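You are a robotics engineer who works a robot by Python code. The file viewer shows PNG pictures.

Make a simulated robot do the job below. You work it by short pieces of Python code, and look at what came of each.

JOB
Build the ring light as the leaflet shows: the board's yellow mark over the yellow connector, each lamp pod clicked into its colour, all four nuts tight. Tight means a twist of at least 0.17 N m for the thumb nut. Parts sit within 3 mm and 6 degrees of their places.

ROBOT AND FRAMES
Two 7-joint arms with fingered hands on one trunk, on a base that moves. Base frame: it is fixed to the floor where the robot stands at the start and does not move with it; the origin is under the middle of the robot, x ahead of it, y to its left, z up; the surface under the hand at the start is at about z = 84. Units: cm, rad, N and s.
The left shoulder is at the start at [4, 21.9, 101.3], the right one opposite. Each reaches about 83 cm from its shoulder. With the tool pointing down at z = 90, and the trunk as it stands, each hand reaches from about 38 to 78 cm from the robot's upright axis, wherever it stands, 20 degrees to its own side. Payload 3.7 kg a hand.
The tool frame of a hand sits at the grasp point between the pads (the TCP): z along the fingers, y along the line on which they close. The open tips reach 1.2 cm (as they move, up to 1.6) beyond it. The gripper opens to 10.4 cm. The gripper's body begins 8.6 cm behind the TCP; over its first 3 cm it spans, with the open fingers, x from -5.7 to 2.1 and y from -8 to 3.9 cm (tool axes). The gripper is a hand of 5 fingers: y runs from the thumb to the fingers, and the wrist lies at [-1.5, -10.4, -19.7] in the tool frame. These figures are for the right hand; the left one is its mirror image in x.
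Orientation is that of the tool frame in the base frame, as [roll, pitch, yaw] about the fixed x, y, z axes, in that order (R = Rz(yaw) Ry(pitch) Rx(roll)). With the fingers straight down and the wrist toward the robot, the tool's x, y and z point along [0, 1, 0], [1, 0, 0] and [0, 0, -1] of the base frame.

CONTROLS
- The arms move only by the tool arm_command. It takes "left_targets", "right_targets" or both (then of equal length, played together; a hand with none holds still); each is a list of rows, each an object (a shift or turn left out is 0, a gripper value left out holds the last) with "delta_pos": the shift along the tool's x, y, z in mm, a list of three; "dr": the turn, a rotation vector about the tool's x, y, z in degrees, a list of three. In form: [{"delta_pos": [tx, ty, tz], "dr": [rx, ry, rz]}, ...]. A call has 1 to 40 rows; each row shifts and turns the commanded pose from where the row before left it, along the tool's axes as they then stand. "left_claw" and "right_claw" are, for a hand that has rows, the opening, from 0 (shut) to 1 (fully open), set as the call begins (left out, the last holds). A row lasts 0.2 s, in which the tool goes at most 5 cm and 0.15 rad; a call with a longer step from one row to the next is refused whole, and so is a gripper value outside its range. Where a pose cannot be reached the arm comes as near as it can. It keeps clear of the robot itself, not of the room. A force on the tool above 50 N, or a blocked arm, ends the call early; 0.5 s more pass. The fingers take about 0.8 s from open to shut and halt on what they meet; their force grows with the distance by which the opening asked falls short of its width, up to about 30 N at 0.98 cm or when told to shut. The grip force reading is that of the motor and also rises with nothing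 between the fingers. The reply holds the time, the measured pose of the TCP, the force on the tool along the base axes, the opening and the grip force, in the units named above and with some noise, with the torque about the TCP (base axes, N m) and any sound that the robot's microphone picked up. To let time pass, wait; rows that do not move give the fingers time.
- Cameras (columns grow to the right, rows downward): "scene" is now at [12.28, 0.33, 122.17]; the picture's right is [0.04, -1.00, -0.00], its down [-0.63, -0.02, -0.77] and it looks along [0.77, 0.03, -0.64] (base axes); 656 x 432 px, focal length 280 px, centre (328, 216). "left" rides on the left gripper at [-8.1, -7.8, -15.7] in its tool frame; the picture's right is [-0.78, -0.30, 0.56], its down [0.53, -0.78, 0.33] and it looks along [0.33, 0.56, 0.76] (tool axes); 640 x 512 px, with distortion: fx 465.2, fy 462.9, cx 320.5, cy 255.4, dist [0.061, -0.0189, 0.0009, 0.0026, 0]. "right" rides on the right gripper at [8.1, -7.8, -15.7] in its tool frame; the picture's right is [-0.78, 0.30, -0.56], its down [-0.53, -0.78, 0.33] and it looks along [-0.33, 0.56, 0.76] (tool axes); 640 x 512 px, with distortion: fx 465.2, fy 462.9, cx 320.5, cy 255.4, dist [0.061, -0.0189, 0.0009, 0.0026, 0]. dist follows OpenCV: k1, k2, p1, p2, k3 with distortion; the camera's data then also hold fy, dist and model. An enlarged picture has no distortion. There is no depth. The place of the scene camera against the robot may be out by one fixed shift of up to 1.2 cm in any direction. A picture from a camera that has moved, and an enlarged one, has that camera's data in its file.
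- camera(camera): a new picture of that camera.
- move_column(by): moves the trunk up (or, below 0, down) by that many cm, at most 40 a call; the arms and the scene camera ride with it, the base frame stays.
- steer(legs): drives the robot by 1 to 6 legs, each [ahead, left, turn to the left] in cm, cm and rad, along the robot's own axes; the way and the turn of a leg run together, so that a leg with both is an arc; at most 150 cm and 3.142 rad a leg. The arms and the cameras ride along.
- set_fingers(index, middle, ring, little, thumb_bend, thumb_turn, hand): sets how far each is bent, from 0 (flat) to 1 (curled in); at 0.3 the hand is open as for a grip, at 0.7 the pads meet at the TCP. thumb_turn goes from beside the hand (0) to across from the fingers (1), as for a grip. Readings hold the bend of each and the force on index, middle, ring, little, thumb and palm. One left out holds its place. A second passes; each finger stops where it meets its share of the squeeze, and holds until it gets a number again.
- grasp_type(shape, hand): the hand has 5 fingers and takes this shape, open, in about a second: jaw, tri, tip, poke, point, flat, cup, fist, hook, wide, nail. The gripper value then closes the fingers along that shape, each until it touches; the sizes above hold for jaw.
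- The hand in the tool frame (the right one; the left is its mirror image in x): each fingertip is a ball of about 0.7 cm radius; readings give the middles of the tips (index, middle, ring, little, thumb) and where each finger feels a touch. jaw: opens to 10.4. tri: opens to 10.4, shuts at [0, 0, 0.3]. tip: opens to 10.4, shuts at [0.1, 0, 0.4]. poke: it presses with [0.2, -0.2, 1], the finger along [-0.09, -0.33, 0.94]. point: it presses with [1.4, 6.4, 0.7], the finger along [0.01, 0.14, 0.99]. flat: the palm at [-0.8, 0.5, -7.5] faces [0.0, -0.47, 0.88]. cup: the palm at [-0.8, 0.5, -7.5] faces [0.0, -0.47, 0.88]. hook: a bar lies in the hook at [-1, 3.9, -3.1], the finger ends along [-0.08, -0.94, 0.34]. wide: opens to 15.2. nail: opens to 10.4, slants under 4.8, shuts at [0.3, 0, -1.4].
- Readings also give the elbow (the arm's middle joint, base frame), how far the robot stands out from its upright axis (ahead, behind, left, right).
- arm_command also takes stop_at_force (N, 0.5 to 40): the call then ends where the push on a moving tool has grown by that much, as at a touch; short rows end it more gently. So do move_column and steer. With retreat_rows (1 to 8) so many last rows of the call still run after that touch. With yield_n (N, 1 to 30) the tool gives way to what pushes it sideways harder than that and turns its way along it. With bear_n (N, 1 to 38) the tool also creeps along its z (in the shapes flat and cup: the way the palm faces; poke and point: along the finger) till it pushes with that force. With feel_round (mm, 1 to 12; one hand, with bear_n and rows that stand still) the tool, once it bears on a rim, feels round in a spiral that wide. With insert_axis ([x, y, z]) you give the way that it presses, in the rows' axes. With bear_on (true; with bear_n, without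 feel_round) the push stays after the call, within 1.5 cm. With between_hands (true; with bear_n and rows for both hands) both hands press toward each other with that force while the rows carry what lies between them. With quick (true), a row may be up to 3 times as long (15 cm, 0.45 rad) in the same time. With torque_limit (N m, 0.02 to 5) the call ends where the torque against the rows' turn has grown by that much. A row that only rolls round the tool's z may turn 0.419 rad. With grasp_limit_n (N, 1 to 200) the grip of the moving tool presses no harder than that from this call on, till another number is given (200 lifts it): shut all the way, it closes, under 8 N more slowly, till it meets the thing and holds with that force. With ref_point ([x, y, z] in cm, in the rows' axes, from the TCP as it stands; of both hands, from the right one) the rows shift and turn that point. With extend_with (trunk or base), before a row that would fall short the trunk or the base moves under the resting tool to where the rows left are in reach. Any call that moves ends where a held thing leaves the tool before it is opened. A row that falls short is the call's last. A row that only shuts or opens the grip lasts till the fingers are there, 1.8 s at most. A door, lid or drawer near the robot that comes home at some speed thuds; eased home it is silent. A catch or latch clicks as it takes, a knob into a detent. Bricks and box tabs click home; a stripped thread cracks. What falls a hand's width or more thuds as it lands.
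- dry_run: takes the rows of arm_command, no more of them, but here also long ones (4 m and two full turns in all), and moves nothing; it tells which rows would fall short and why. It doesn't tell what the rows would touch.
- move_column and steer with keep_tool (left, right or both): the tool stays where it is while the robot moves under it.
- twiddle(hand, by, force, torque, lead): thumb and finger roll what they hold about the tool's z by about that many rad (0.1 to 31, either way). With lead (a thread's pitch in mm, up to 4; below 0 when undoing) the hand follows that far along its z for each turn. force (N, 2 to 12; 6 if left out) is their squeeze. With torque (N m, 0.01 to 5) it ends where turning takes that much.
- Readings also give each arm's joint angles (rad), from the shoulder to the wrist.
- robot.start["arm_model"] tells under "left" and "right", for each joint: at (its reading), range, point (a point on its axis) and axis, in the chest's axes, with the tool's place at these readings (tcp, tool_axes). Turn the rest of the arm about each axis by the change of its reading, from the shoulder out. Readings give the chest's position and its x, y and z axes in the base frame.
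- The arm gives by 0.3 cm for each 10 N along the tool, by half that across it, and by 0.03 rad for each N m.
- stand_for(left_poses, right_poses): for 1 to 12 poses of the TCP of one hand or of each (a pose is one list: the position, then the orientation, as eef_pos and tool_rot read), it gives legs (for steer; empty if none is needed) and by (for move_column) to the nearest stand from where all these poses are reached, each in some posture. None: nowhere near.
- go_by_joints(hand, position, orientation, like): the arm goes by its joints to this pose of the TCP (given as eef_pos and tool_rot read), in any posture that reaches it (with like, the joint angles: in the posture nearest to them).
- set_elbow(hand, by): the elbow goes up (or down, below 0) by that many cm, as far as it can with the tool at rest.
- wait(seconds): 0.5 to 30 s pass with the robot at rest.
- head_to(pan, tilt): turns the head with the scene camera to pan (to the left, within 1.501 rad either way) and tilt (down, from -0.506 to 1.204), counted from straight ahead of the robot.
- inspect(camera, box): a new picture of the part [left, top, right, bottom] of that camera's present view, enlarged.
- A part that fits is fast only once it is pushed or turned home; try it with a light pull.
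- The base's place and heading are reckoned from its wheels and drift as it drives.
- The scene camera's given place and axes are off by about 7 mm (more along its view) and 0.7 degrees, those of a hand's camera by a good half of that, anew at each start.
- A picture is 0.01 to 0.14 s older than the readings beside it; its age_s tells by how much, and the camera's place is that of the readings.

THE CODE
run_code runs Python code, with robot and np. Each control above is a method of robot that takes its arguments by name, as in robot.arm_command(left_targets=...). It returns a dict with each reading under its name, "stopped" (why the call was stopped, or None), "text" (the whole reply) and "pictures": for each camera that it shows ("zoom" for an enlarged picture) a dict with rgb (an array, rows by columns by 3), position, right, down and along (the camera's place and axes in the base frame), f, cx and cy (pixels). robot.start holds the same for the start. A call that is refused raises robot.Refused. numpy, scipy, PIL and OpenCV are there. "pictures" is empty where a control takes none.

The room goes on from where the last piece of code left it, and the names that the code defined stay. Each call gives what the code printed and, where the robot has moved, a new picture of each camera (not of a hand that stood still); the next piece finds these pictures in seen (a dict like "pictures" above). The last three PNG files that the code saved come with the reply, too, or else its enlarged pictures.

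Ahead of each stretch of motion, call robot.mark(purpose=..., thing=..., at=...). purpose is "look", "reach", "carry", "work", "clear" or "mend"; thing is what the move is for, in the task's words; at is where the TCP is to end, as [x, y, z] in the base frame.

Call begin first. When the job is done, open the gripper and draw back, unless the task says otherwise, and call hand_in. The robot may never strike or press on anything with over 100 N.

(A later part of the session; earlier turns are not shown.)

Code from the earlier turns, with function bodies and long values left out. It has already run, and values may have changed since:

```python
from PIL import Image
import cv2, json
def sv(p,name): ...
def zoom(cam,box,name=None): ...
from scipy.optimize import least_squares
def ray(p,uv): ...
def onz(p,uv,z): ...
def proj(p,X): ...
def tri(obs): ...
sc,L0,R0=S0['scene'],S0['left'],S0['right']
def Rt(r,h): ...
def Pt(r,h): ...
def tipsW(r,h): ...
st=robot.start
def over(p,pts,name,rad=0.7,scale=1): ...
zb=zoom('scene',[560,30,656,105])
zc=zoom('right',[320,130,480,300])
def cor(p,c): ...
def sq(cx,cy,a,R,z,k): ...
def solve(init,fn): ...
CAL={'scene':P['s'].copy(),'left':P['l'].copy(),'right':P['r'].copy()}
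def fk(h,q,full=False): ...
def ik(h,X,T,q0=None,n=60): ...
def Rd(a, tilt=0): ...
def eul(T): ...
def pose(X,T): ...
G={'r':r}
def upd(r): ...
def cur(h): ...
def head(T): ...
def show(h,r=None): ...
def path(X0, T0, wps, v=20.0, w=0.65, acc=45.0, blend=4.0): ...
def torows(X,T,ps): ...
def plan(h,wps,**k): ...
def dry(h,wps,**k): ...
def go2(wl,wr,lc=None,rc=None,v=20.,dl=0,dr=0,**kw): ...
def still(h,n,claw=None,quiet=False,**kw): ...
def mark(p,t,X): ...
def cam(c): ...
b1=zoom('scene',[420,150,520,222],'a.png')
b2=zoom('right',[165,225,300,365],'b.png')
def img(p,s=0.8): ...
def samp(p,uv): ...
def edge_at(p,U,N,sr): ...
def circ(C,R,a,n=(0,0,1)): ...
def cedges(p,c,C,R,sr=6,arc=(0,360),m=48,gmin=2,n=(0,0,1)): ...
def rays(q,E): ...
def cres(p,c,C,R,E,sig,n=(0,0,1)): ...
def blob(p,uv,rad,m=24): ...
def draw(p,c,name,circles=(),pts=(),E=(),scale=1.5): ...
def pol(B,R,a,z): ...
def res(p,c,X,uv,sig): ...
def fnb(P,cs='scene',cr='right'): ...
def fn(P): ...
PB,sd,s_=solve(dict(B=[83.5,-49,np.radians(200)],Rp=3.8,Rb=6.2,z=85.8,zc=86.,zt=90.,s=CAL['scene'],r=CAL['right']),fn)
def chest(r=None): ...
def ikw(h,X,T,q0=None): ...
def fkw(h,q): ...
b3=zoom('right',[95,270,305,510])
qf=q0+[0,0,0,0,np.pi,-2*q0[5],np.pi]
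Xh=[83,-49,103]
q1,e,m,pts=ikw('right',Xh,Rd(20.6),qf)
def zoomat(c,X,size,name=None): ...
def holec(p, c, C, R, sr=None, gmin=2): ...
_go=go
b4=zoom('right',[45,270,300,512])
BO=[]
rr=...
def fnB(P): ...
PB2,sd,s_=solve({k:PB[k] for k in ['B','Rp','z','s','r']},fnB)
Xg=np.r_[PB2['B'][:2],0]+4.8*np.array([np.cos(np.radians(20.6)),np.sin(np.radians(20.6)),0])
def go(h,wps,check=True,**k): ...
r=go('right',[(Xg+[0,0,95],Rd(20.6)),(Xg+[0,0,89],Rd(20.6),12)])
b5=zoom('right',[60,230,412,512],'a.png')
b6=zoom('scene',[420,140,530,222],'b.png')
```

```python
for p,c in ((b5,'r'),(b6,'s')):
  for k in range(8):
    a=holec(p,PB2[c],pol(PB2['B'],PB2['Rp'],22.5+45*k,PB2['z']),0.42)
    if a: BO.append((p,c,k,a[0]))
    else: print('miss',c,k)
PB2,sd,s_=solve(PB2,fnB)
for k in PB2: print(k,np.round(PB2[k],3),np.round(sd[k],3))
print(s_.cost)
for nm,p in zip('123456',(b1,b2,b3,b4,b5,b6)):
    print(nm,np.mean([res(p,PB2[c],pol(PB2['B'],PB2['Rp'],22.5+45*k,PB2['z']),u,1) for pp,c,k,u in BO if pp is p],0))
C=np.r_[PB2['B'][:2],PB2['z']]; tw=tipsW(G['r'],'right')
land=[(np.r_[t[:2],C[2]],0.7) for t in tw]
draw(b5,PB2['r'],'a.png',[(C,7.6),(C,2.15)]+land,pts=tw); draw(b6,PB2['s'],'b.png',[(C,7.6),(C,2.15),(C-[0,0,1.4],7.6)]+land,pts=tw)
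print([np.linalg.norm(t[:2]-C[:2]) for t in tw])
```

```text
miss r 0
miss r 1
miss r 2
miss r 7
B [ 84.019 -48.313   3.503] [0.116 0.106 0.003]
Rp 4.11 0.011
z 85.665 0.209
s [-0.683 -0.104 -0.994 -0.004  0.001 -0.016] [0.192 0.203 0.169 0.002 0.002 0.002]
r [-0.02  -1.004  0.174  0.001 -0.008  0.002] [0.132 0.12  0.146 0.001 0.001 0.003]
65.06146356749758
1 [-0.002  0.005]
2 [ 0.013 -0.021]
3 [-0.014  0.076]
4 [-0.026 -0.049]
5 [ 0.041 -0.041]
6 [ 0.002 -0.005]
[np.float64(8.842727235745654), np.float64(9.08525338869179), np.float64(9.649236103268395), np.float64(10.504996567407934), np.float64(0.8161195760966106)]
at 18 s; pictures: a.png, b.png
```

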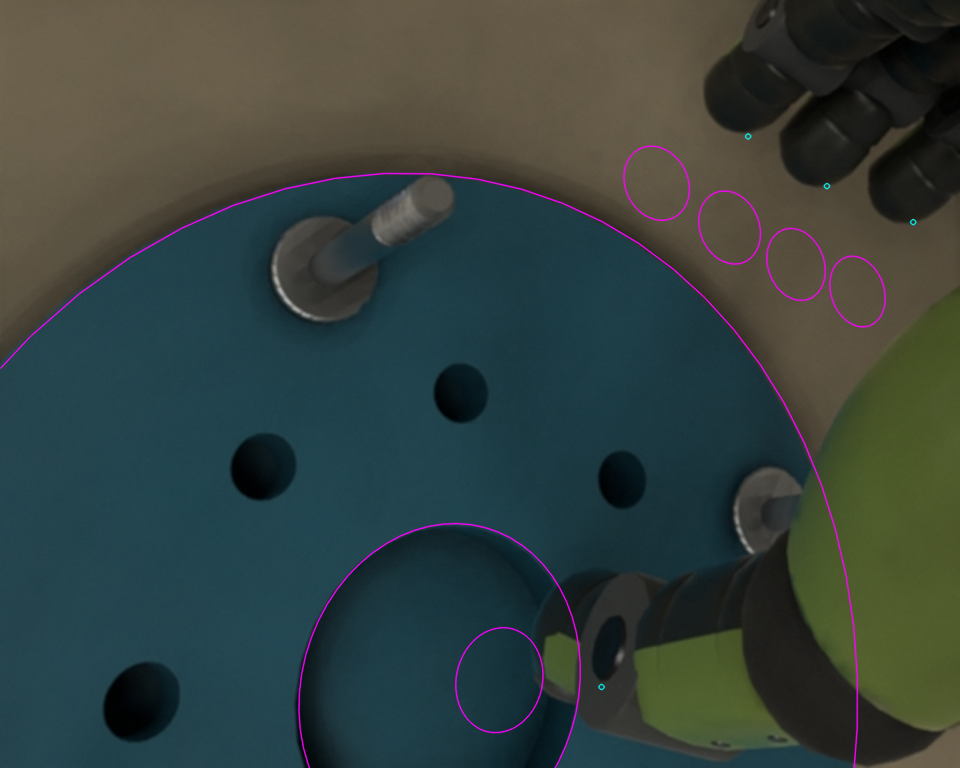

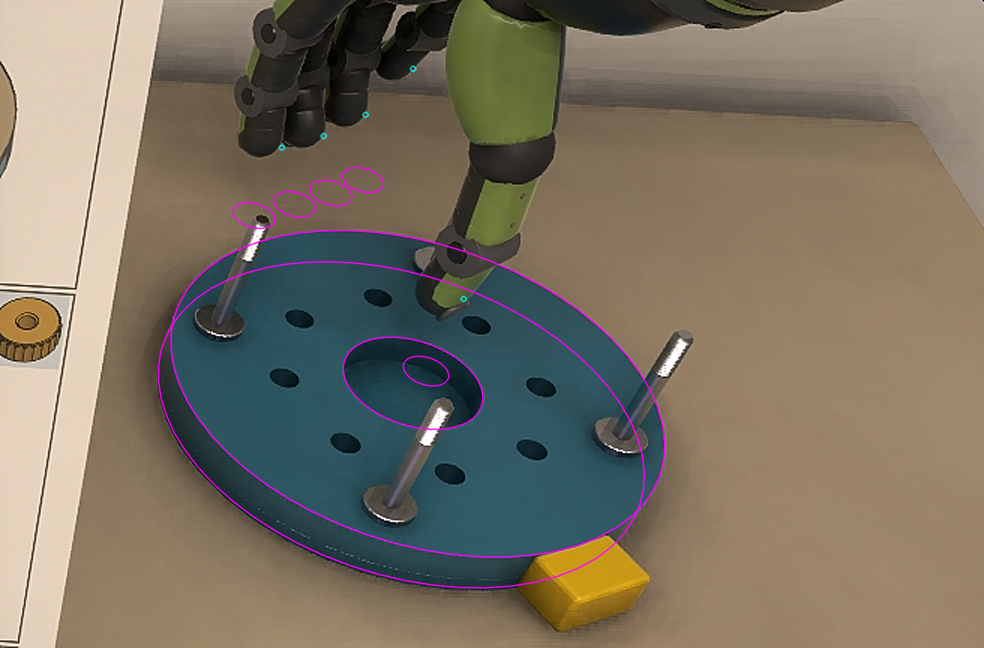

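```python
def sedges(p,uv,rad,arc,sr=8,m=14):
    a=np.radians(np.linspace(arc[0],arc[1],m)); N=np.stack([np.cos(a),np.sin(a)],1)
    E,g,ok=edge_at(p,np.array(uv)+N*rad,N,sr); return E[ok&(g>2)]
def sres(p,c,X,E,sig,R=0.7):
    q=cor(p,c); D=rays(q,E); D/=np.linalg.norm(D,axis=1)[:,None]; v=X-q['position']
    return (np.linalg.norm(np.cross(D,v),axis=1)-R)/sig
tw=tipsW(G['r'],'right')
FT=[(b5,'r',tw[0],sedges(b5,(497.5,59.6),27,(70,200))),(b5,'r',tw[1],sedges(b5,(546.5,96.5),26,(60,200))),(b5,'r',tw[2],sedges(b5,(605,122),26,(70,200))),
    (b5,'r',tw[4],sedges(b5,(392,428),36,(140,215))),
    (b6,'s',tw[0],sedges(b6,(173,91),13,(30,170),4)),(b6,'s',tw[1],sedges(b6,(203,84),13,(30,130),4)),(b6,'s',tw[2],sedges(b6,(231,70),13,(30,130),4)),(b6,'s',tw[4],sedges(b6,(293,195),15,(130,210),4))]
pics=[b1,b2,b3,b4,b5,b6]; ix={id(p):i for i,p in enumerate(pics)}
def fnB(P):
    D=P['d'].reshape(-1,6)
    o=[res(p,P[c]+D[ix[id(p)]],pol(P['B'],P['Rp'],22.5+45*k,P['z']),u,.02) for p,c,k,u in BO]
    o+=[sres(p,P[c],X,E,0.15) for p,c,X,E in FT]
    return o+[(P['s']-CAL['scene'])/[.3,.3,.3,.005,.005,.005],P['r']/[.25,.25,.3,.005,.005,.005],D/[.07,.07,.07,.0015,.0015,.0015]]
I=dict(PB2); I['d']=np.zeros(36)
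PB3,sd,s_=solve(I,fnB)
for k in PB3: print(k,np.round(PB3[k],3).reshape(-1,6) if k=='d' else np.round(PB3[k],3),'' if k=='d' else np.round(sd[k],3))
print(s_.cost)
for p,c,X,E in FT: print(np.round(sres(p,PB3[c],X,E,1),2))
C=np.r_[PB3['B'][:2],PB3['z']]
land=[(np.r_[t[:2],C[2]],0.7) for t in tw]
draw(b5,PB3['r'],'a.png',[(C,7.6),(C,2.15)]+land,pts=tw,E=np.concatenate([f[3] for f in FT[:4]])); draw(b6,PB3['s'],'b.png',[(C,7.6),(C,2.15),(C-[0,0,1.4],7.6)]+land,pts=tw,E=np.concatenate([f[3] for f in FT[4:]]))
print([np.linalg.norm(t[:2]-C[:2]) for t in tw])
```

```text
B [ 83.687 -48.978   3.505] [0.105 0.073 0.003]
Rp 4.114 0.012
z 85.514 0.14
s [-0.165  0.192 -1.078 -0.005  0.003 -0.017] [0.178 0.157 0.194 0.002 0.002 0.002]
r [-0.034 -0.244  0.157  0.003 -0.003 -0.002] [0.053 0.062 0.129 0.002 0.002 0.003]
d [[-0.003  0.004  0.01  -0.    -0.     0.   ]
 [ 0.021 -0.017  0.016  0.001  0.001 -0.   ]
 [-0.014  0.044 -0.016 -0.001 -0.     0.   ]
 [-0.036 -0.026 -0.051  0.    -0.001  0.   ]
 [ 0.042 -0.005  0.043  0.     0.    -0.   ]
 [-0.007  0.006  0.002  0.    -0.     0.   ]] 
6.928413683200574
[-0.04 -0.04 -0.04 -0.05 -0.05 -0.04 -0.05 -0.05 -0.06 -0.06 -0.06 -0.05 -0.04 -0.04]
[-0.01  0.    0.    0.02  0.02  0.04  0.03  0.03  0.03  0.01  0.01 -0.01  0.01  0.01]
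[-0.    0.01  0.02  0.02  0.03  0.03  0.03  0.03  0.01 -0.   -0.02 -0.04 -0.04 -0.03]
[ 0.1   0.08  0.05  0.03  0.   -0.03 -0.05 -0.06  0.05  0.04  0.02  0.01  0.01]
[-0.04 -0.05 -0.05 -0.06 -0.06 -0.05 -0.05 -0.07 -0.07 -0.07 -0.06 -0.01  0.02  0.  ]
[ 0.02  0.02  0.02  0.02  0.02  0.03  0.02  0.02  0.02  0.01  0.01  0.01 -0.04]
[ 0.02  0.02  0.02  0.03  0.03  0.03  0.04  0.02  0.02  0.01 -0.   -0.01 -0.02 -0.02]
[ 0.07  0.07  0.06  0.05  0.04  0.04  0.03  0.03  0.03  0.01  0.    0.   -0.   -0.01]
[np.float64(9.389815112371991), np.float64(9.530606206294129), np.float64(9.99408346997761), np.float64(10.763243452673866), np.float64(0.8826122312622726)]
at 18 s; pictures: a.png, b.png
```

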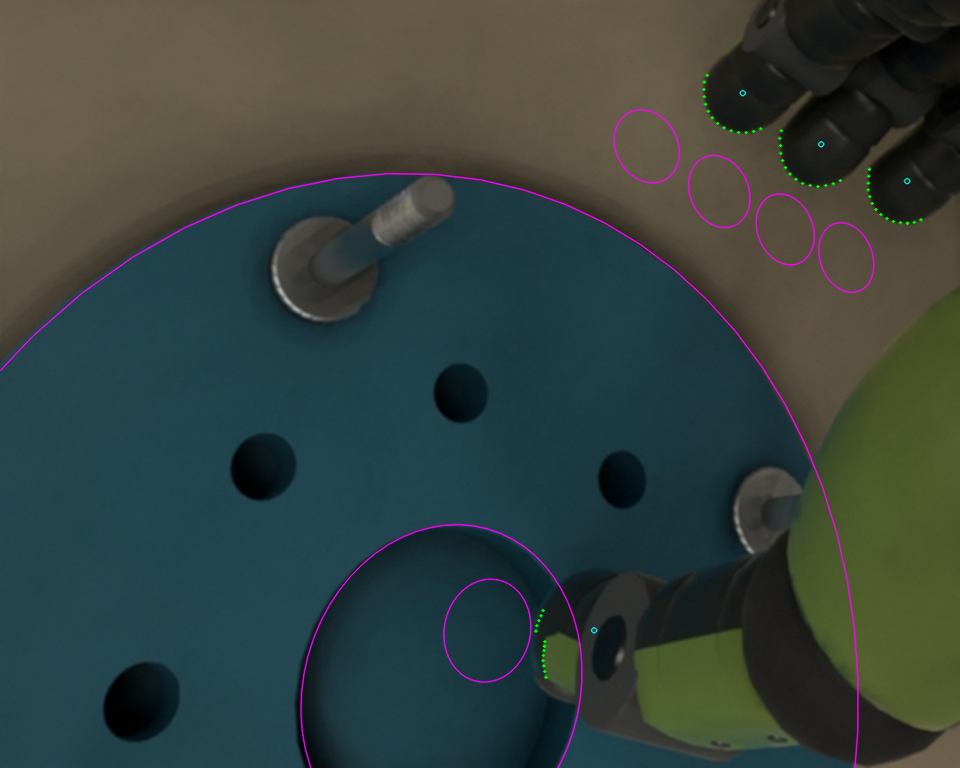

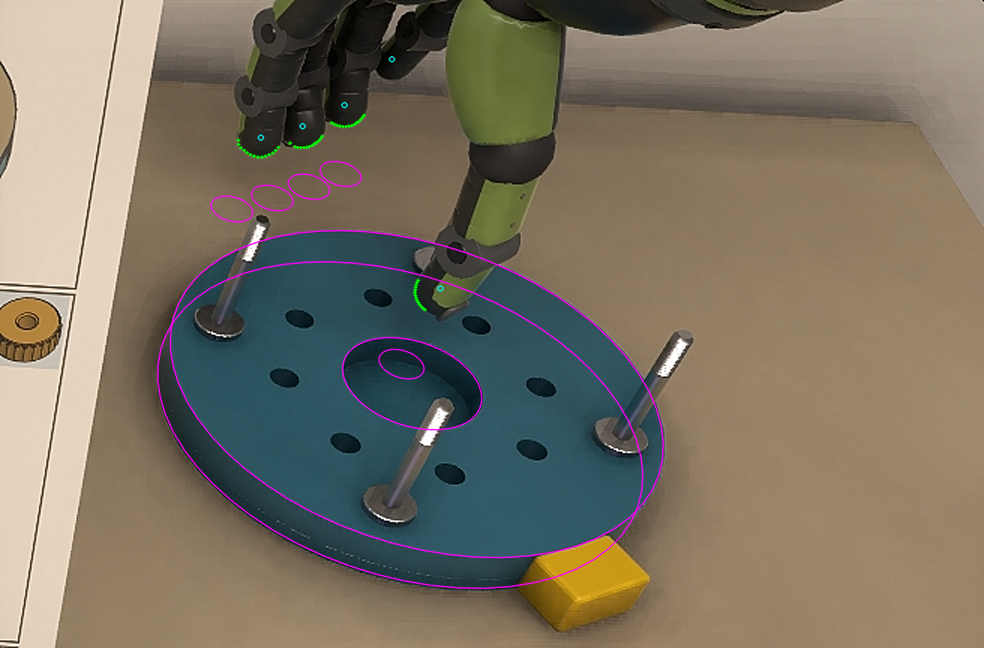

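```python
CAL['scene']=PB3['s'].copy(); CAL['right']=PB3['r'].copy()
T=Rd(20.8); Xg=np.r_[PB3['B'][:2],0]+T@[-0.15,4.85,0]
mark('reach','base',Xg+[0,0,85.6])
r=go('right',[(Xg+[0,0,87],T,6),(Xg+[0,0,85.2],T,1.5)],stop_at_force=2.5)
print(r['text'][-900:])
```

```text
t 20.6 right [ 88.22 -47.51  85.75] hd 20.7 z-ax [-0.001 -0.001 -1.   ] F [0.0, -1.6, -0.2] M [-0.02, 0.0, 0.0] gap 7.09 ff [0.1, 0.0, 0.1, 0.0, 0.0, 0.1] stop stopped in row 9 (right hand): the force on the tool changed by as much as was asked; the commanded pose now lies on the row's line, as far along as the tool got
    ["right joints allow a turn about the tool's z of: [1.745, -0.349]", "stopped in row 9 (right hand): the force on the tool changed by as much as was asked; the commanded pose now lies on the row's line, as far along as the tool got"]
right_finger_gap: 7.09
right_grip_force: 0.0
right_shape: jaw
right_bend: [0.43, 0.43, 0.43, 0.43, 0.42, 0.99]
right_finger forces: [0.1, 0.0, 0.1, 0.0, 0.0, 0.1]
right_fingertips: [[0.61, 4.19, 0.42], [-1.1, 4.23, 0.4], [-2.71, 4.33, -0.01], [-4.23, 4.56, -1.36], [-0.02, -4.44, 0.27]]
right_joint angles: [1.262, 0.672, -1.201, 0.836, 1.454, -0.911, -0.3]
right_elbow: [49.33, -54.01, 107.33]
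right joints allow a turn about the tool's z of: [1.745, -0.349]
trunk travel left (down, up): [-38.3, 8.9]
robot x, y, heading: [20.63, -14.01, -0.002]
stands out: [75.1, 35.4, 46.5, 47.4]
chest position: [20.83, -14.04, 114.53]
chest axes: [[1.0, -0.0017, -0.0029], [0.0017, 1.0, 0.0006], [0.0029, -0.0006, 1.0]]
head pan, tilt: [0.0, 0.848]
stopped in row 9 (right hand): the force on the tool changed by as much as was asked; the commanded pose now lies on the row's line, as far along as the tool got
at 21 s; pictures: scene, right
```

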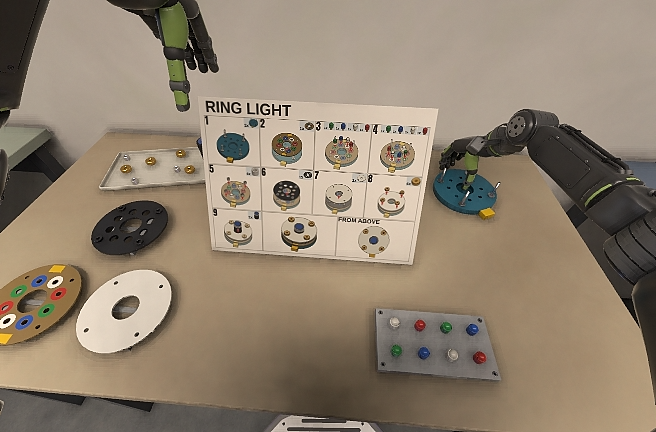

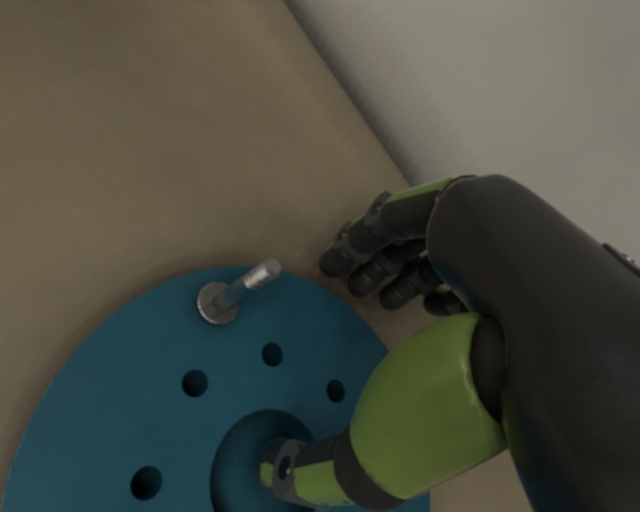

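```python
mark('reach','base',cur('right')[0])
r=still('right',4,claw=0.40,grasp_limit_n=20)
print(r['right_fingertips'],r['right_grip_force'],[k for k in r if 'touch' in k],[r[k] for k in r if 'touch' in k])
X,T=cur('right')
mark('carry','base',X+[0,0,1.5])
r=go('right',[(X+[0,0,1.5],Rd(20.8),2.5)],hold=3,stop_at_force=12)
print(r['right_fingertips'])
zoom('scene',[420,140,530,222],'b.png');
```

```text
t 22.5 right [ 88.26 -47.49  85.78] hd 20.7 z-ax [-0.001 -0.001 -1.   ] F [0.4, 0.5, 0.6] M [0.01, 0.01, 0.03] gap 4.51 ff [8.1, 4.5, 1.1, 0.0, 13.2, 0.1] stop None
    ["right joints allow a turn about the tool's z of: [1.745, -0.349]"]
[[0.57, 3.09, 0.4], [-1.06, 2.98, 0.31], [-2.72, 2.66, 0.02], [-4.34, 2.53, -1.24], [0.02, -3.32, 0.28]] 11.5 ['right_touch'] [[[0.59, 2.55, 0.44], [-1.04, 2.6, 0.43], [-2.53, 2.11, 0.24], None, [0.14, -2.78, 0.32]]]
t 24.1 right [ 88.16 -47.39  87.46] hd 20.7 z-ax [ 0.004  0.007 -1.   ] F [-1.2, -0.1, -0.5] M [-0.04, 0.01, 0.0] gap 3.98 ff [0.1, 0.0, 0.0, 0.0, 0.1, 0.0] stop stopped in row 6 (right hand): the held thing left the tool; the commanded pose is now the measured one
    ["right joints allow a turn about the tool's z of: [1.745, -0.349]", 'stopped in row 6 (right hand): the held thing left the tool; the commanded pose is now the measured one']
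[[0.59, 2.67, 0.39], [-1.08, 2.73, 0.35], [-2.76, 2.78, 0.02], [-4.23, 3.05, -1.27], [-0.15, -2.9, 0.22]]
at 24 s; pictures: scene, right, b.png
```

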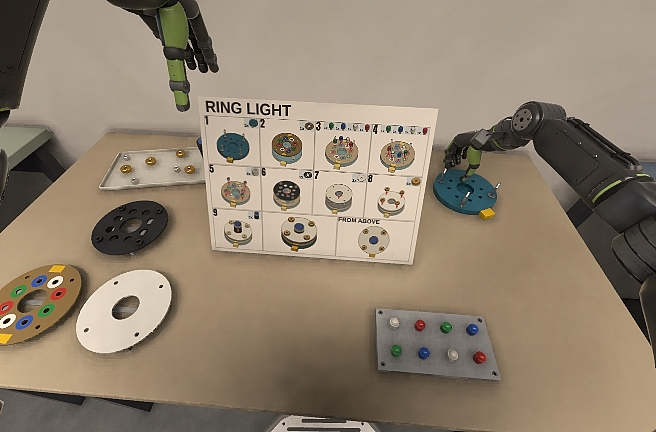

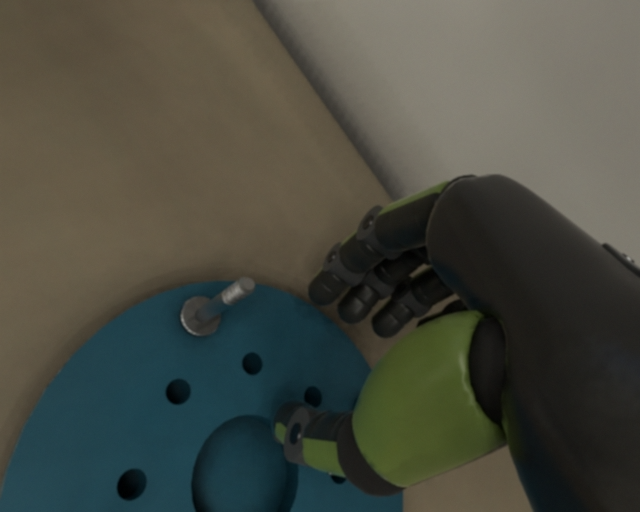

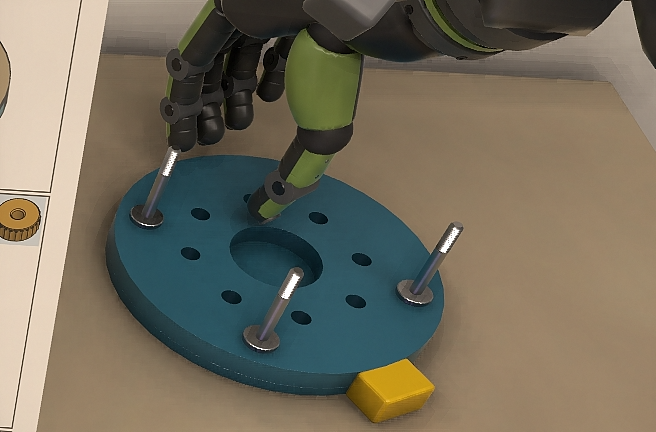

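```python
b7=zoom('scene',[420,140,530,222])
def shift(a,b,box):
    x0,y0,x1,y1=box
    A=cv2.cvtColor(a['rgb'],cv2.COLOR_RGB2GRAY).astype(np.float32)[y0:y1,x0:x1]; B=cv2.cvtColor(b['rgb'],cv2.COLOR_RGB2GRAY).astype(np.float32)[y0:y1,x0:x1]
    W=np.eye(2,3,dtype=np.float32); cc,W=cv2.findTransformECC(A,B,W,cv2.MOTION_TRANSLATION,(3,100,1e-6),None,3); return np.round(W[:,2],2),round(cc,3)
for n,b in dict(leaflet=(0,150,100,290),leaflet2=(0,330,70,430),corner=(570,60,650,130),conn=(335,345,445,430),postL=(120,190,215,265),postR=(335,240,470,310),postN=(215,280,320,355)).items(): print(n,shift(b6,b7,b))
print(b6['position'],b7['position'],b6['along'],b7['along'],b6['right'],b7['right'])
```

```text
leaflet (array([-0.29, -0.05], dtype=float32), 0.992)
leaflet2 (array([-0.28, -0.12], dtype=float32), 0.986)
corner (array([-0.35, -0.03], dtype=float32), 0.939)
conn (array([1.36, 1.77], dtype=float32), 0.988)
postL (array([0.72, 1.69], dtype=float32), 0.975)
postR (array([1.11, 1.57], dtype=float32), 0.994)
postN (array([1.23, 1.94], dtype=float32), 0.993)
[ 32.06 -14.02 133.85] [ 32.06 -14.03 133.85] [ 0.659 -0.001 -0.752] [ 0.659 -0.001 -0.752] [-0.002 -1.    -0.001] [-0.002 -1.    -0.001]
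at 24 s; pictures: 073_zoom.png
```

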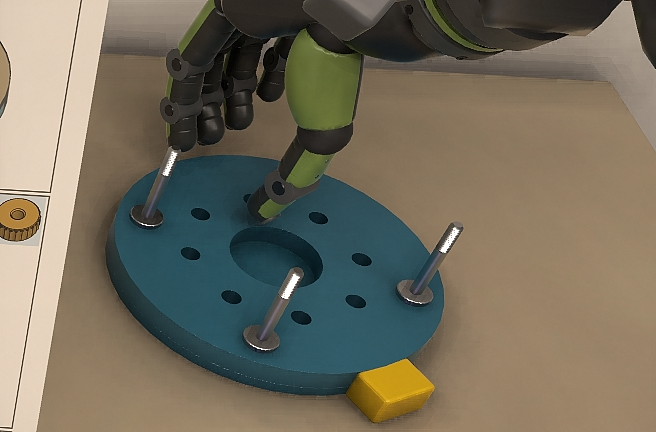

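```python
def toolpt(p,c,uv,X,T,xp):
    o,d=ray(cor(p,c),uv); o=T.T@(o-X); d=T.T@d; return o+d*(xp-o[0])/d[0]
X6,T6=np.array([88.66,-47.44,89.0]),Rd(20.6)
def tritool(obs,X,T):
    Y,e=tri([(cor(p,c),uv) for p,c,uv in obs]); return T.T@(Y-X),e
print('open 7.08 thumb IP',tritool([(b6,'scene',(304,169)),(b5,'right',(405,431))],X6,T6))
print('open 7.08 index DIP',tritool([(b6,'scene',(165,63)),(b5,'right',(513,9))],X6,T6))
X0,T0=Pt(st,'right'),Rt(st,'right')
print('open 10.4 index DIP',tritool([(zb,'scene',(263,259)),(zc,'right',(162,283))],X0,T0))
print('open 10.4 index PIP',tritool([(zb,'scene',(364,127)),(zc,'right',(243,251))],X0,T0))
X,T=cur('right')
b8=zoom('right',[250,170,470,500],'a.png')
b9=zoom('scene',[430,130,510,195],'b.png')
```

```text
open 7.08 thumb IP (array([ 0.886, -4.859, -1.809]), [0.01, 0.01])
open 7.08 index DIP (array([ 1.409,  4.65 , -1.159]), [0.05, 0.05])
open 10.4 index DIP (array([ 1.455,  5.311, -1.287]), [0.03, 0.03])
open 10.4 index PIP (array([ 1.671,  4.435, -3.681]), [0.02, 0.02])
at 24 s; pictures: a.png, b.png
```

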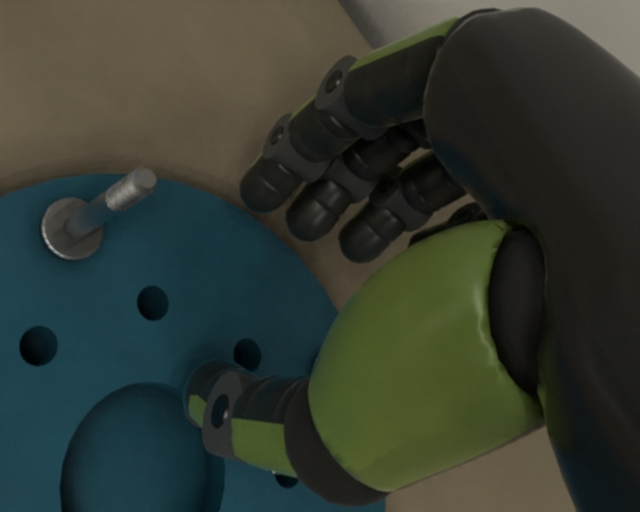

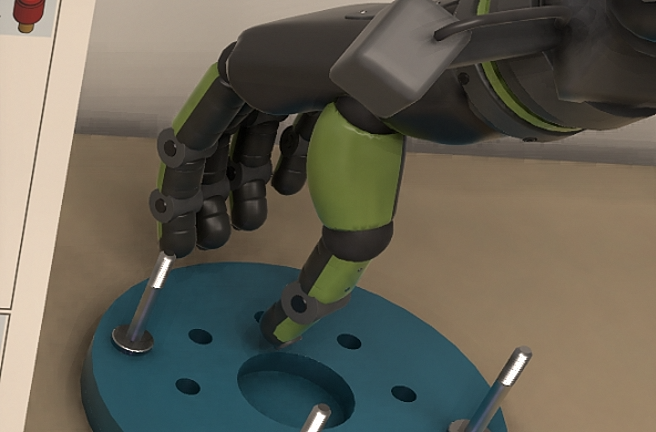

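```python
im=Image.fromarray(R0['rgb'][400:512,220:400]).resize((900,560),Image.BICUBIC); im.save('a.png')
for uv in [(277,492),(279,495)]: print(toolpt(R0,'right',uv,X0,T0,0.89))
print(toolpt(seen['right'] if 'right' in seen else cam('right'),'right',(295,435),*cur('right'),0.8),G['r']['right_fingertips'],G['r']['right_bend'])
```

```text
[ 0.89  -5.409 -1.921]
[ 0.89  -5.482 -2.094]
[ 0.8   -3.822 -1.788] [[0.59, 2.67, 0.39], [-1.08, 2.73, 0.35], [-2.76, 2.78, 0.02], [-4.23, 3.05, -1.27], [-0.15, -2.9, 0.22]] [0.54, 0.54, 0.54, 0.54, 0.54, 1.0]
at 24 s; pictures: a.png
```

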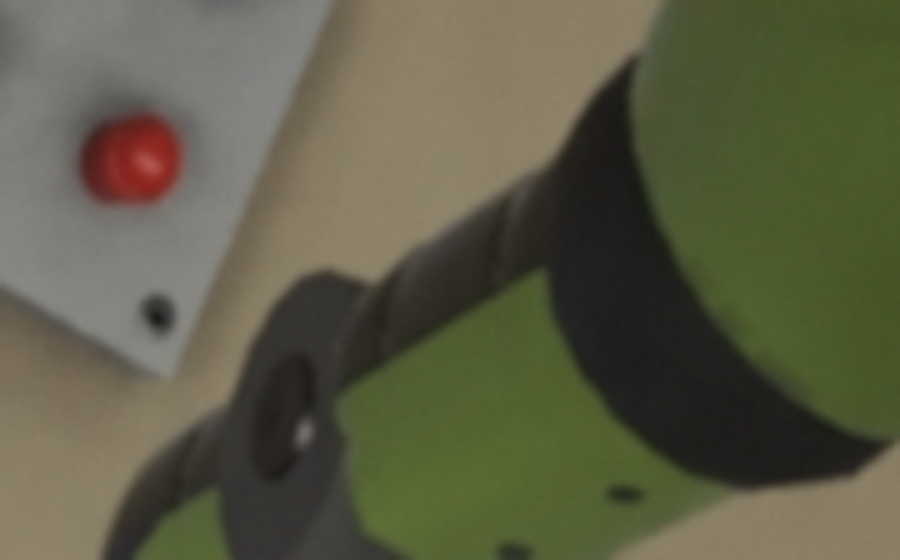

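```python
def basefit(ps,B,z,Rp=4.114,hr=0.42,free_z=False):
    obs=[]
    for p,c in ps:
        for k in range(8):
            a=holec(p,c,pol(B,Rp,22.5+45*k,z),hr)
            if a: obs.append((p,c,k,a[0]))
    P,sd,s=solve(dict(B=list(B),z=z),lambda P:[res(p,c,pol(P['B'],Rp,22.5+45*k,P['z']),u,.03) for p,c,k,u in obs]+[[(P['z']-z)/(0.5 if free_z else 0.001)]])
    print('n',len(obs),'cost %.1f'%s.cost,P['B'][:2],'%.1f'%np.degrees(P['B'][2]),'z %.2f'%P['z']); return P['B'],P['z']
Bn,_=basefit([(zoom('right',[60,230,412,512]),'right')],PB3['B'],85.5)
T=Rd(20.8,3); u=Rd(20.8)[:,1]; lft=Rd(20.8)[:,0]
th=np.r_[Bn[:2],85.22]+1.1*u-0.1*lft      # thumb centre on the floor
Xg=th-T@[0.05,-5.87,0.18]; print(Xg)
mark('mend','base',Xg)
r=upd(robot.set_fingers(hand='right',thumb_bend=0.3,little=0.3)); print(r['right_fingertips'])
r=go('right',[(Xg+[0,0,1.5],T,6,0.5),(Xg-[0,0,0.3],T,1.5)],stop_at_force=3)
print(r['right_fingertips'],tipsW(r,'right'),r.get('right_touch'))
```

```text
n 4 cost 0.0 [ 83.54 -49.02] 200.9 z 85.50
[ 90.092 -46.691  85.707]
[[0.59, 2.67, 0.39], [-1.08, 2.73, 0.35], [-2.81, 2.89, -0.04], [-4.31, 5.37, -1.68], [-0.43, -5.86, 0.19]]
t 28.0 right [ 90.01 -46.85  85.76] hd 20.8 z-ax [ 0.044  0.016 -0.999] F [-2.5, -1.6, 1.2] M [-0.05, 0.08, 0.0] gap 7.12 ff [0.0, 0.0, 0.0, 0.0, 2.1, 0.0] stop stopped in row 8 (right hand): the force on the tool changed by as much as was asked; the commanded pose now lies on the row's line, as far along as the tool got
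    ["right joints allow a turn about the tool's z of: [1.571, -0.175]", "stopped in row 8 (right hand): the force on the tool changed by as much as was asked; the commanded pose now lies on the row's line, as far along as the tool got"]
[[0.59, 2.67, 0.39], [-1.08, 2.73, 0.35], [-2.81, 2.89, -0.04], [-4.24, 5.67, -1.96], [-0.46, -5.82, 0.09]] [[ 92.312 -45.347  85.494]
 [ 92.958 -46.888  85.539]
 [ 93.703 -48.455  85.937]
 [ 96.723 -48.838  87.986]
 [ 84.741 -49.339  85.399]] [None, None, None, None, [-0.56, -5.8, 0.71]]
at 28 s; pictures: scene, right, 076_zoom.png
```

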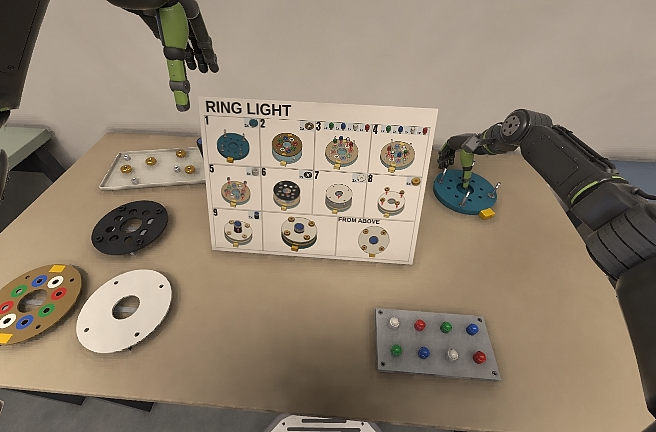

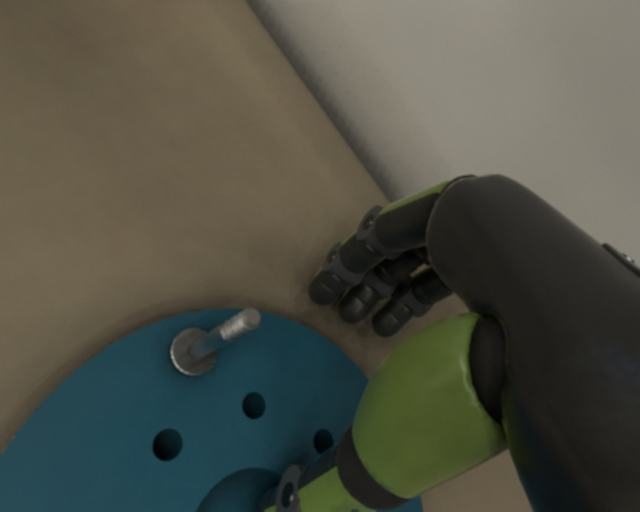

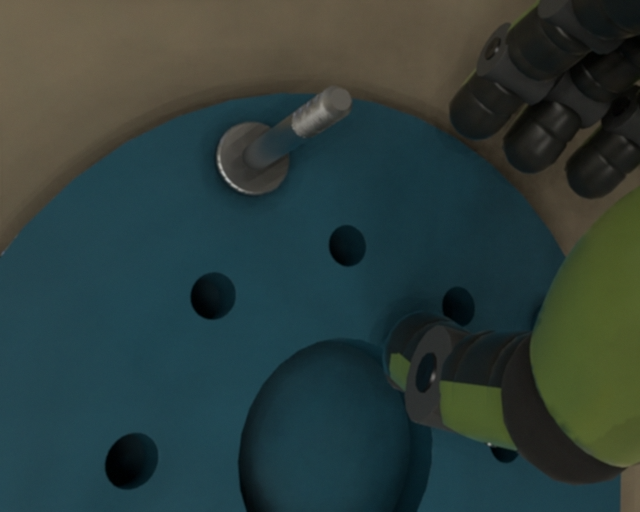

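```python
def fing(h,r=None):
    r=r or G['r']; print('  tips',r[h+'_fingertips'],'\n  touch',r.get(h+'_touch'),'bend',r[h+'_bend'],'gf',r[h+'_grip_force'])
r=upd(robot.set_fingers(hand='right',thumb_bend=0.55,index=0.85,middle=0.85,ring=0.85)); show('right'); fing('right')
X,T=cur('right')
mark('carry','base',X+[0,0,0.5])
r=go('right',[(X+[0,0,0.5],T,0.8)],hold=4,stop_at_force=14); fing('right')
b10=zoom('scene',[420,140,530,222],'b.png')
for n,b in dict(leaflet=(0,150,100,290),conn=(335,345,445,430),postL=(120,190,215,265),postR=(335,240,470,310),postN=(215,280,320,355)).items(): print(n,shift(b7,b10,b))
```

```text
t 29.3 right [ 90.14 -46.91  85.81] hd 20.8 z-ax [ 0.041  0.013 -0.999] F [-1.4, -3.0, 4.2] M [-0.09, 0.26, 0.01] gap 4.98 ff [6.8, 8.2, 0.0, 0.0, 18.3, 0.0] stop None
  tips [[0.83, 1.16, 0.12], [-1.03, 0.97, -0.16], [-2.48, -0.8, -1.49], [-4.24, 5.67, -1.96], [-0.1, -5.27, 0.19]] 
  touch [[0.81, 0.72, 0.22], [-0.74, 0.64, 0.39], None, None, [-0.22, -5.05, 0.32]] bend [0.7, 0.71, 0.78, 0.3, 0.39, 0.99] gf 16.5
t 31.1 right [ 89.98 -46.8   85.89] hd 20.6 z-ax [ 0.049  0.019 -0.999] F [-1.8, -0.8, -5.6] M [0.04, -0.09, -0.01] gap 4.87 ff [6.3, 7.5, 0.1, 0.0, 15.2, 0.0] stop None
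    ["right joints allow a turn about the tool's z of: [1.571, -0.175]"]
  tips [[0.83, 1.16, 0.12], [-1.06, 1.09, -0.23], [-2.41, -1.09, -1.9], [-4.24, 5.67, -1.96], [-0.16, -5.26, 0.31]] 
  touch [[0.82, 0.74, 0.24], [-0.6, 0.66, 0.57], None, None, [-0.17, -4.67, 0.22]] bend [0.7, 0.71, 0.8, 0.3, 0.4, 0.99] gf 14.7
leaflet (array([-0.08,  0.2 ], dtype=float32), 0.996)
conn (array([-1.13, -1.87], dtype=float32), 0.996)
postL (array([-1.69, -1.43], dtype=float32), 0.932)
postR (array([-1.66, -2.09], dtype=float32), 0.996)
postN (array([-1.1 , -1.51], dtype=float32), 0.994)
at 31 s; pictures: scene, right, b.png
```

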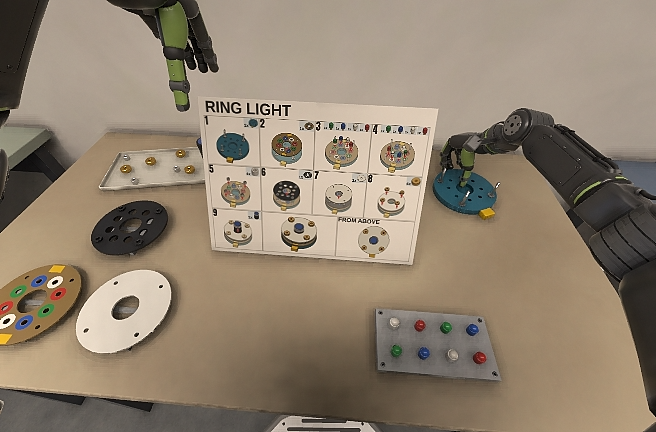

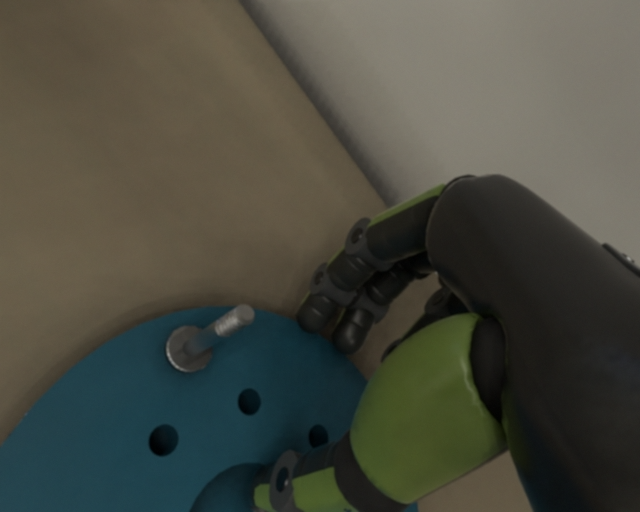

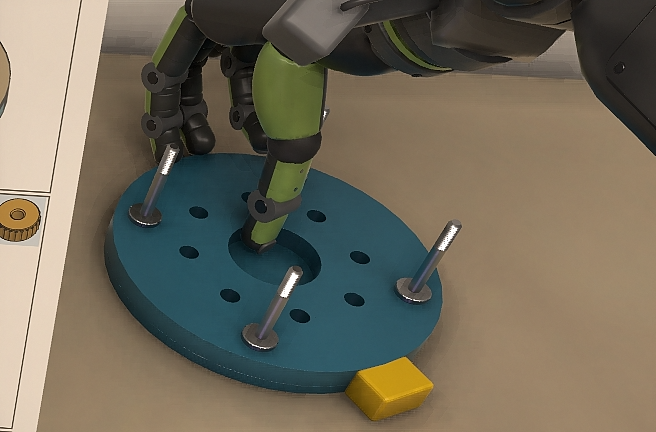

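```python
X,T=cur('right')
T1=Rd(20.8,-1.0); dvec=np.array([63-83.6,-54+49,0]); du=dvec/np.linalg.norm(dvec)
X1=np.r_[X[:2],85.55]
mark('carry','base',X1+du*2)
r=go('right',[(X1,T1,1.5,0.1),(X1+du*2.0,T1,2.0)],stop_at_force=24); fing('right')
b11=zoom('scene',[420,140,530,222],'b.png')
```

```text
t 33.1 right [ 88.4  -47.05  85.98] hd 20.8 z-ax [-0.005  0.    -1.   ] F [4.2, 1.6, 0.6] M [0.03, -0.03, -0.01] gap 4.73 ff [8.7, 9.4, 0.1, 0.0, 12.3, 0.1] stop None
    ["right joints allow a turn about the tool's z of: [1.745, -0.349]"]
  tips [[0.76, 1.2, 0.16], [-1.04, 1.19, -0.12], [-2.41, -1.09, -1.9], [-4.24, 5.67, -1.96], [0.01, -4.88, 0.29]] 
  touch [[0.82, 0.92, 0.4], [-0.6, 0.78, 0.54], None, None, [-0.14, -4.51, 0.49]] bend [0.69, 0.7, 0.8, 0.3, 0.41, 0.99] gf 15.5
at 33 s; pictures: scene, right, b.png
```

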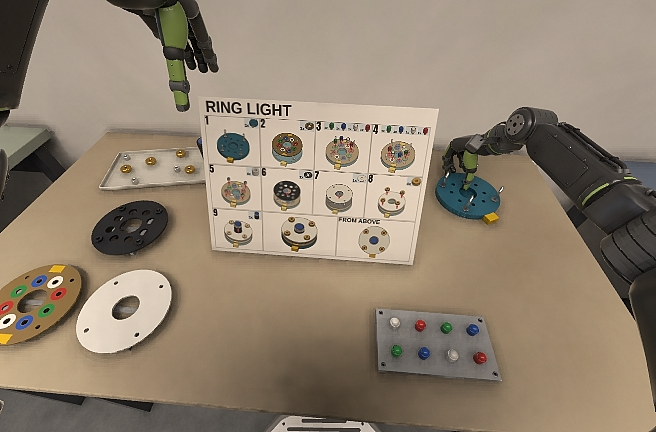

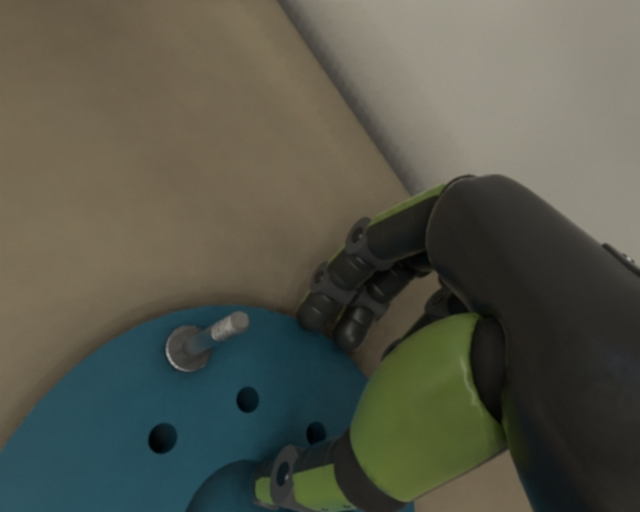

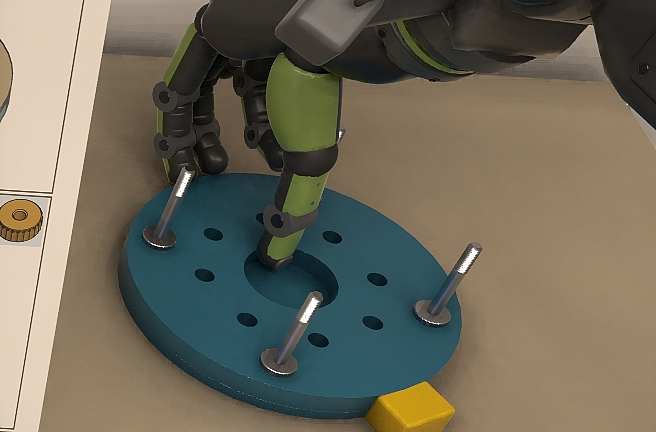

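```python
X,T=cur('right')
T2=Rd(20.8,-2.5)
X2=X+du*1.0+[0,0,-0.3]; X3=X+du*19.5+[0,0,-0.3]
mark('carry','base',X3)
r=go('right',[(X2,T2,2.5,0.3),(X3,T2,7.0)],hold=2); fing('right')
```

```text
t 36.8 right [ 70.04 -51.68  86.6 ] hd 20.8 z-ax [-0.026 -0.015 -1.   ] F [11.1, 1.9, 10.1] M [0.09, -0.16, -0.01] gap 2.41 ff [18.7, 0.1, 0.0, 0.0, 4.0, 0.0] stop None
    ["right joints allow a turn about the tool's z of: [2.967, -2.793]"]
  tips [[0.87, 1.86, 0.4], [-1.0, 0.09, -0.74], [-2.41, -1.6, -3.18], [-4.24, 5.67, -1.96], [0.29, -1.98, 0.18]] 
  touch [[0.55, 1.95, 1.1], None, None, None, [0.72, -2.14, 1.05]] bend [0.61, 0.75, 0.85, 0.3, 0.58, 1.0] gf 10.9
at 37 s; pictures: scene, right
```

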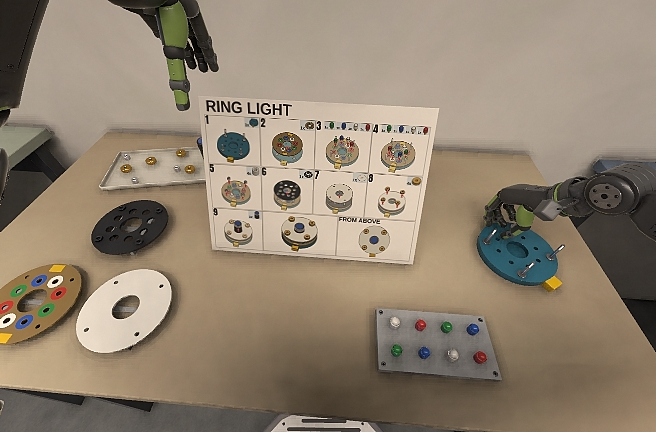

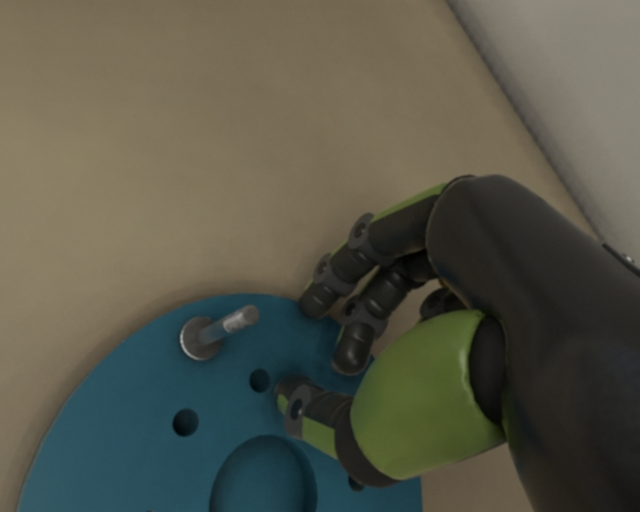

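```python
X,T=cur('right')
Xe=np.array([61,-42,112.])
mark('clear','base',Xe)
r=go('right',[(X+[0,0,9],Rd(20.8),15,3),(Xe,Rd(30))],claw=0.45)
b12=zoom('scene',[465,210,580,300],'b.png')
q=cor(b12,'scene')
print(r['robot x, y, heading'])
```

```text
t 39.4 right [ 60.76 -41.97 111.21] hd 29.9 z-ax [-0.02  -0.009 -1.   ] F [0.1, -0.1, 0.4] M [0.02, 0.0, 0.0] gap 4.72 ff [0.0, 0.0, 0.0, 0.0, 0.1, 0.0] stop None
    ["right joints allow a turn about the tool's z of: [2.967, -2.967]"]
[20.63, -14.01, -0.002]
at 39 s; pictures: scene, right, b.png
```

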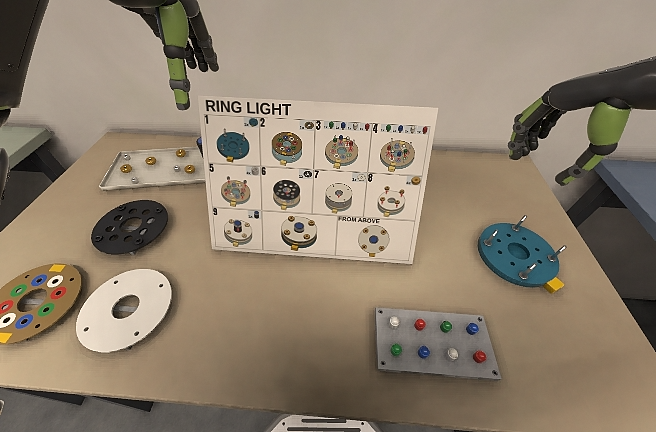

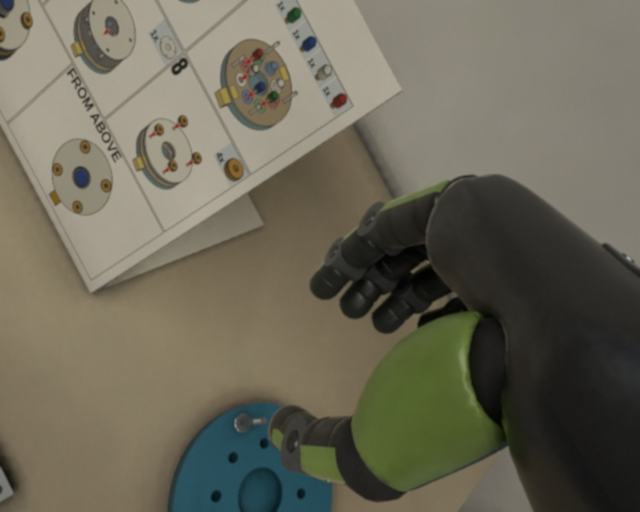

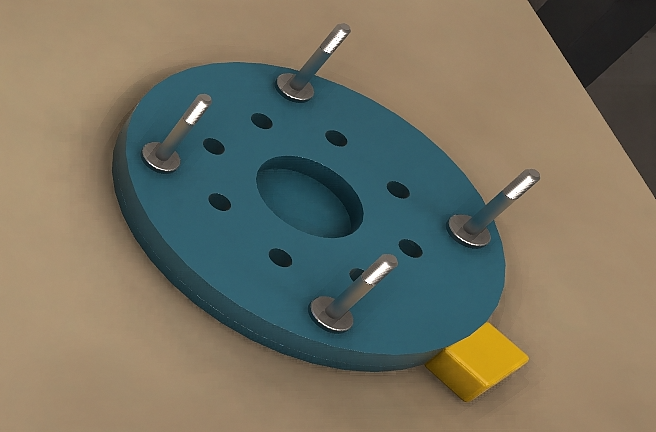

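```python
q=cor(b12,'scene'); cs=[onz(q,u,85.8) for u in [(469,229),(295,85),(161,155),(332,312)]]; c0=np.mean(cs,0); a0=np.arctan2(*(cs[0]-cs[2])[[1,0]])-np.pi/4
Bn,_=basefit([(b12,'scene')],[c0[0],c0[1],a0],85.5)
print('posts',[np.round(pol(Bn,6.2,45+90*k,88),1) for k in range(4)])
def ikr(h,Xr,a,dz=114.5,q0=None):
    q,e,m,pts=ik(h,np.array(Xr)-[0,0,dz],Rd(a),G['r'][h+'_joint angles'] if q0 is None else q0); return np.round(q,2),round(e,2),round(m,2),np.round(pts[3]+[0,0,dz],1)
for x,z in ((57,88),(48,95),(48,88)):
  for a in (35,45):
    print(x,z,a,ikr('left',[x,6.2,z],-a),ikr('right',[x,-6.2,z],a))
```

```text
n 8 cost 1.3 [ 64.615 -54.397] -152.1 z 85.50
posts [array([ 62.8, -60.3,  88. ]), array([ 70.5, -56.2,  88. ]), array([ 66.4, -48.5,  88. ]), array([ 58.7, -52.6,  88. ])]
57 88 35 (array([ 1.12,  0.48, -1.11,  1.53,  0.96, -1.16,  0.32]), np.float64(0.0), np.float64(0.85), array([ 30.2,  35.1, 102.7])) (array([ 1.21,  0.52, -1.26,  1.53,  1.03, -1.07,  0.38]), np.float64(0.0), np.float64(0.92), array([ 30.7, -36. , 105.1]))
57 88 45 (array([ 1.11,  0.48, -1.08,  1.47,  1.09, -1.13,  0.07]), np.float64(0.0), np.float64(0.88), array([ 30.2,  35.1, 102.6])) (array([ 1.2 ,  0.52, -1.23,  1.47,  1.17, -1.04,  0.11]), np.float64(0.0), np.float64(0.92), array([ 30.7, -35.9, 105. ]))
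48 95 35 (array([ 1.27,  0.65, -1.2 ,  1.96,  1.04, -1.3 ,  0.63]), np.float64(0.0), np.float64(0.56), array([ 29.3,  39.7, 107.5])) (array([ 1.37,  0.68, -1.33,  1.96,  1.08, -1.22,  0.68]), np.float64(0.0), np.float64(0.56), array([ 29.4, -40.2, 110. ]))
48 95 45 (array([ 1.23,  0.65, -1.14,  1.91,  1.14, -1.26,  0.39]), np.float64(0.0), np.float64(0.6), array([ 28.9,  39.8, 106.6])) (array([ 1.34,  0.69, -1.28,  1.91,  1.19, -1.17,  0.43]), np.float64(0.0), np.float64(0.6), array([ 29. , -40.6, 109.3]))
48 88 35 (array([ 1.05,  0.63, -1.16,  1.93,  0.86, -1.24,  0.58]), np.float64(0.0), np.float64(0.58), array([ 27.5,  39.2, 102.1])) (array([ 1.18,  0.67, -1.31,  1.93,  0.91, -1.15,  0.66]), np.float64(0.0), np.float64(0.58), array([ 28.2, -40. , 105. ]))
48 88 45 (array([ 1.03,  0.64, -1.11,  1.89,  0.99, -1.19,  0.33]), np.float64(0.0), np.float64(0.63), array([ 27.1,  39.4, 101.7])) (array([ 1.16,  0.68, -1.27,  1.89,  1.04, -1.09,  0.4 ]), np.float64(0.0), np.float64(0.63), array([ 27.8, -40.3, 104.7]))
at 39 s; pictures: none, as the robot has not moved
```

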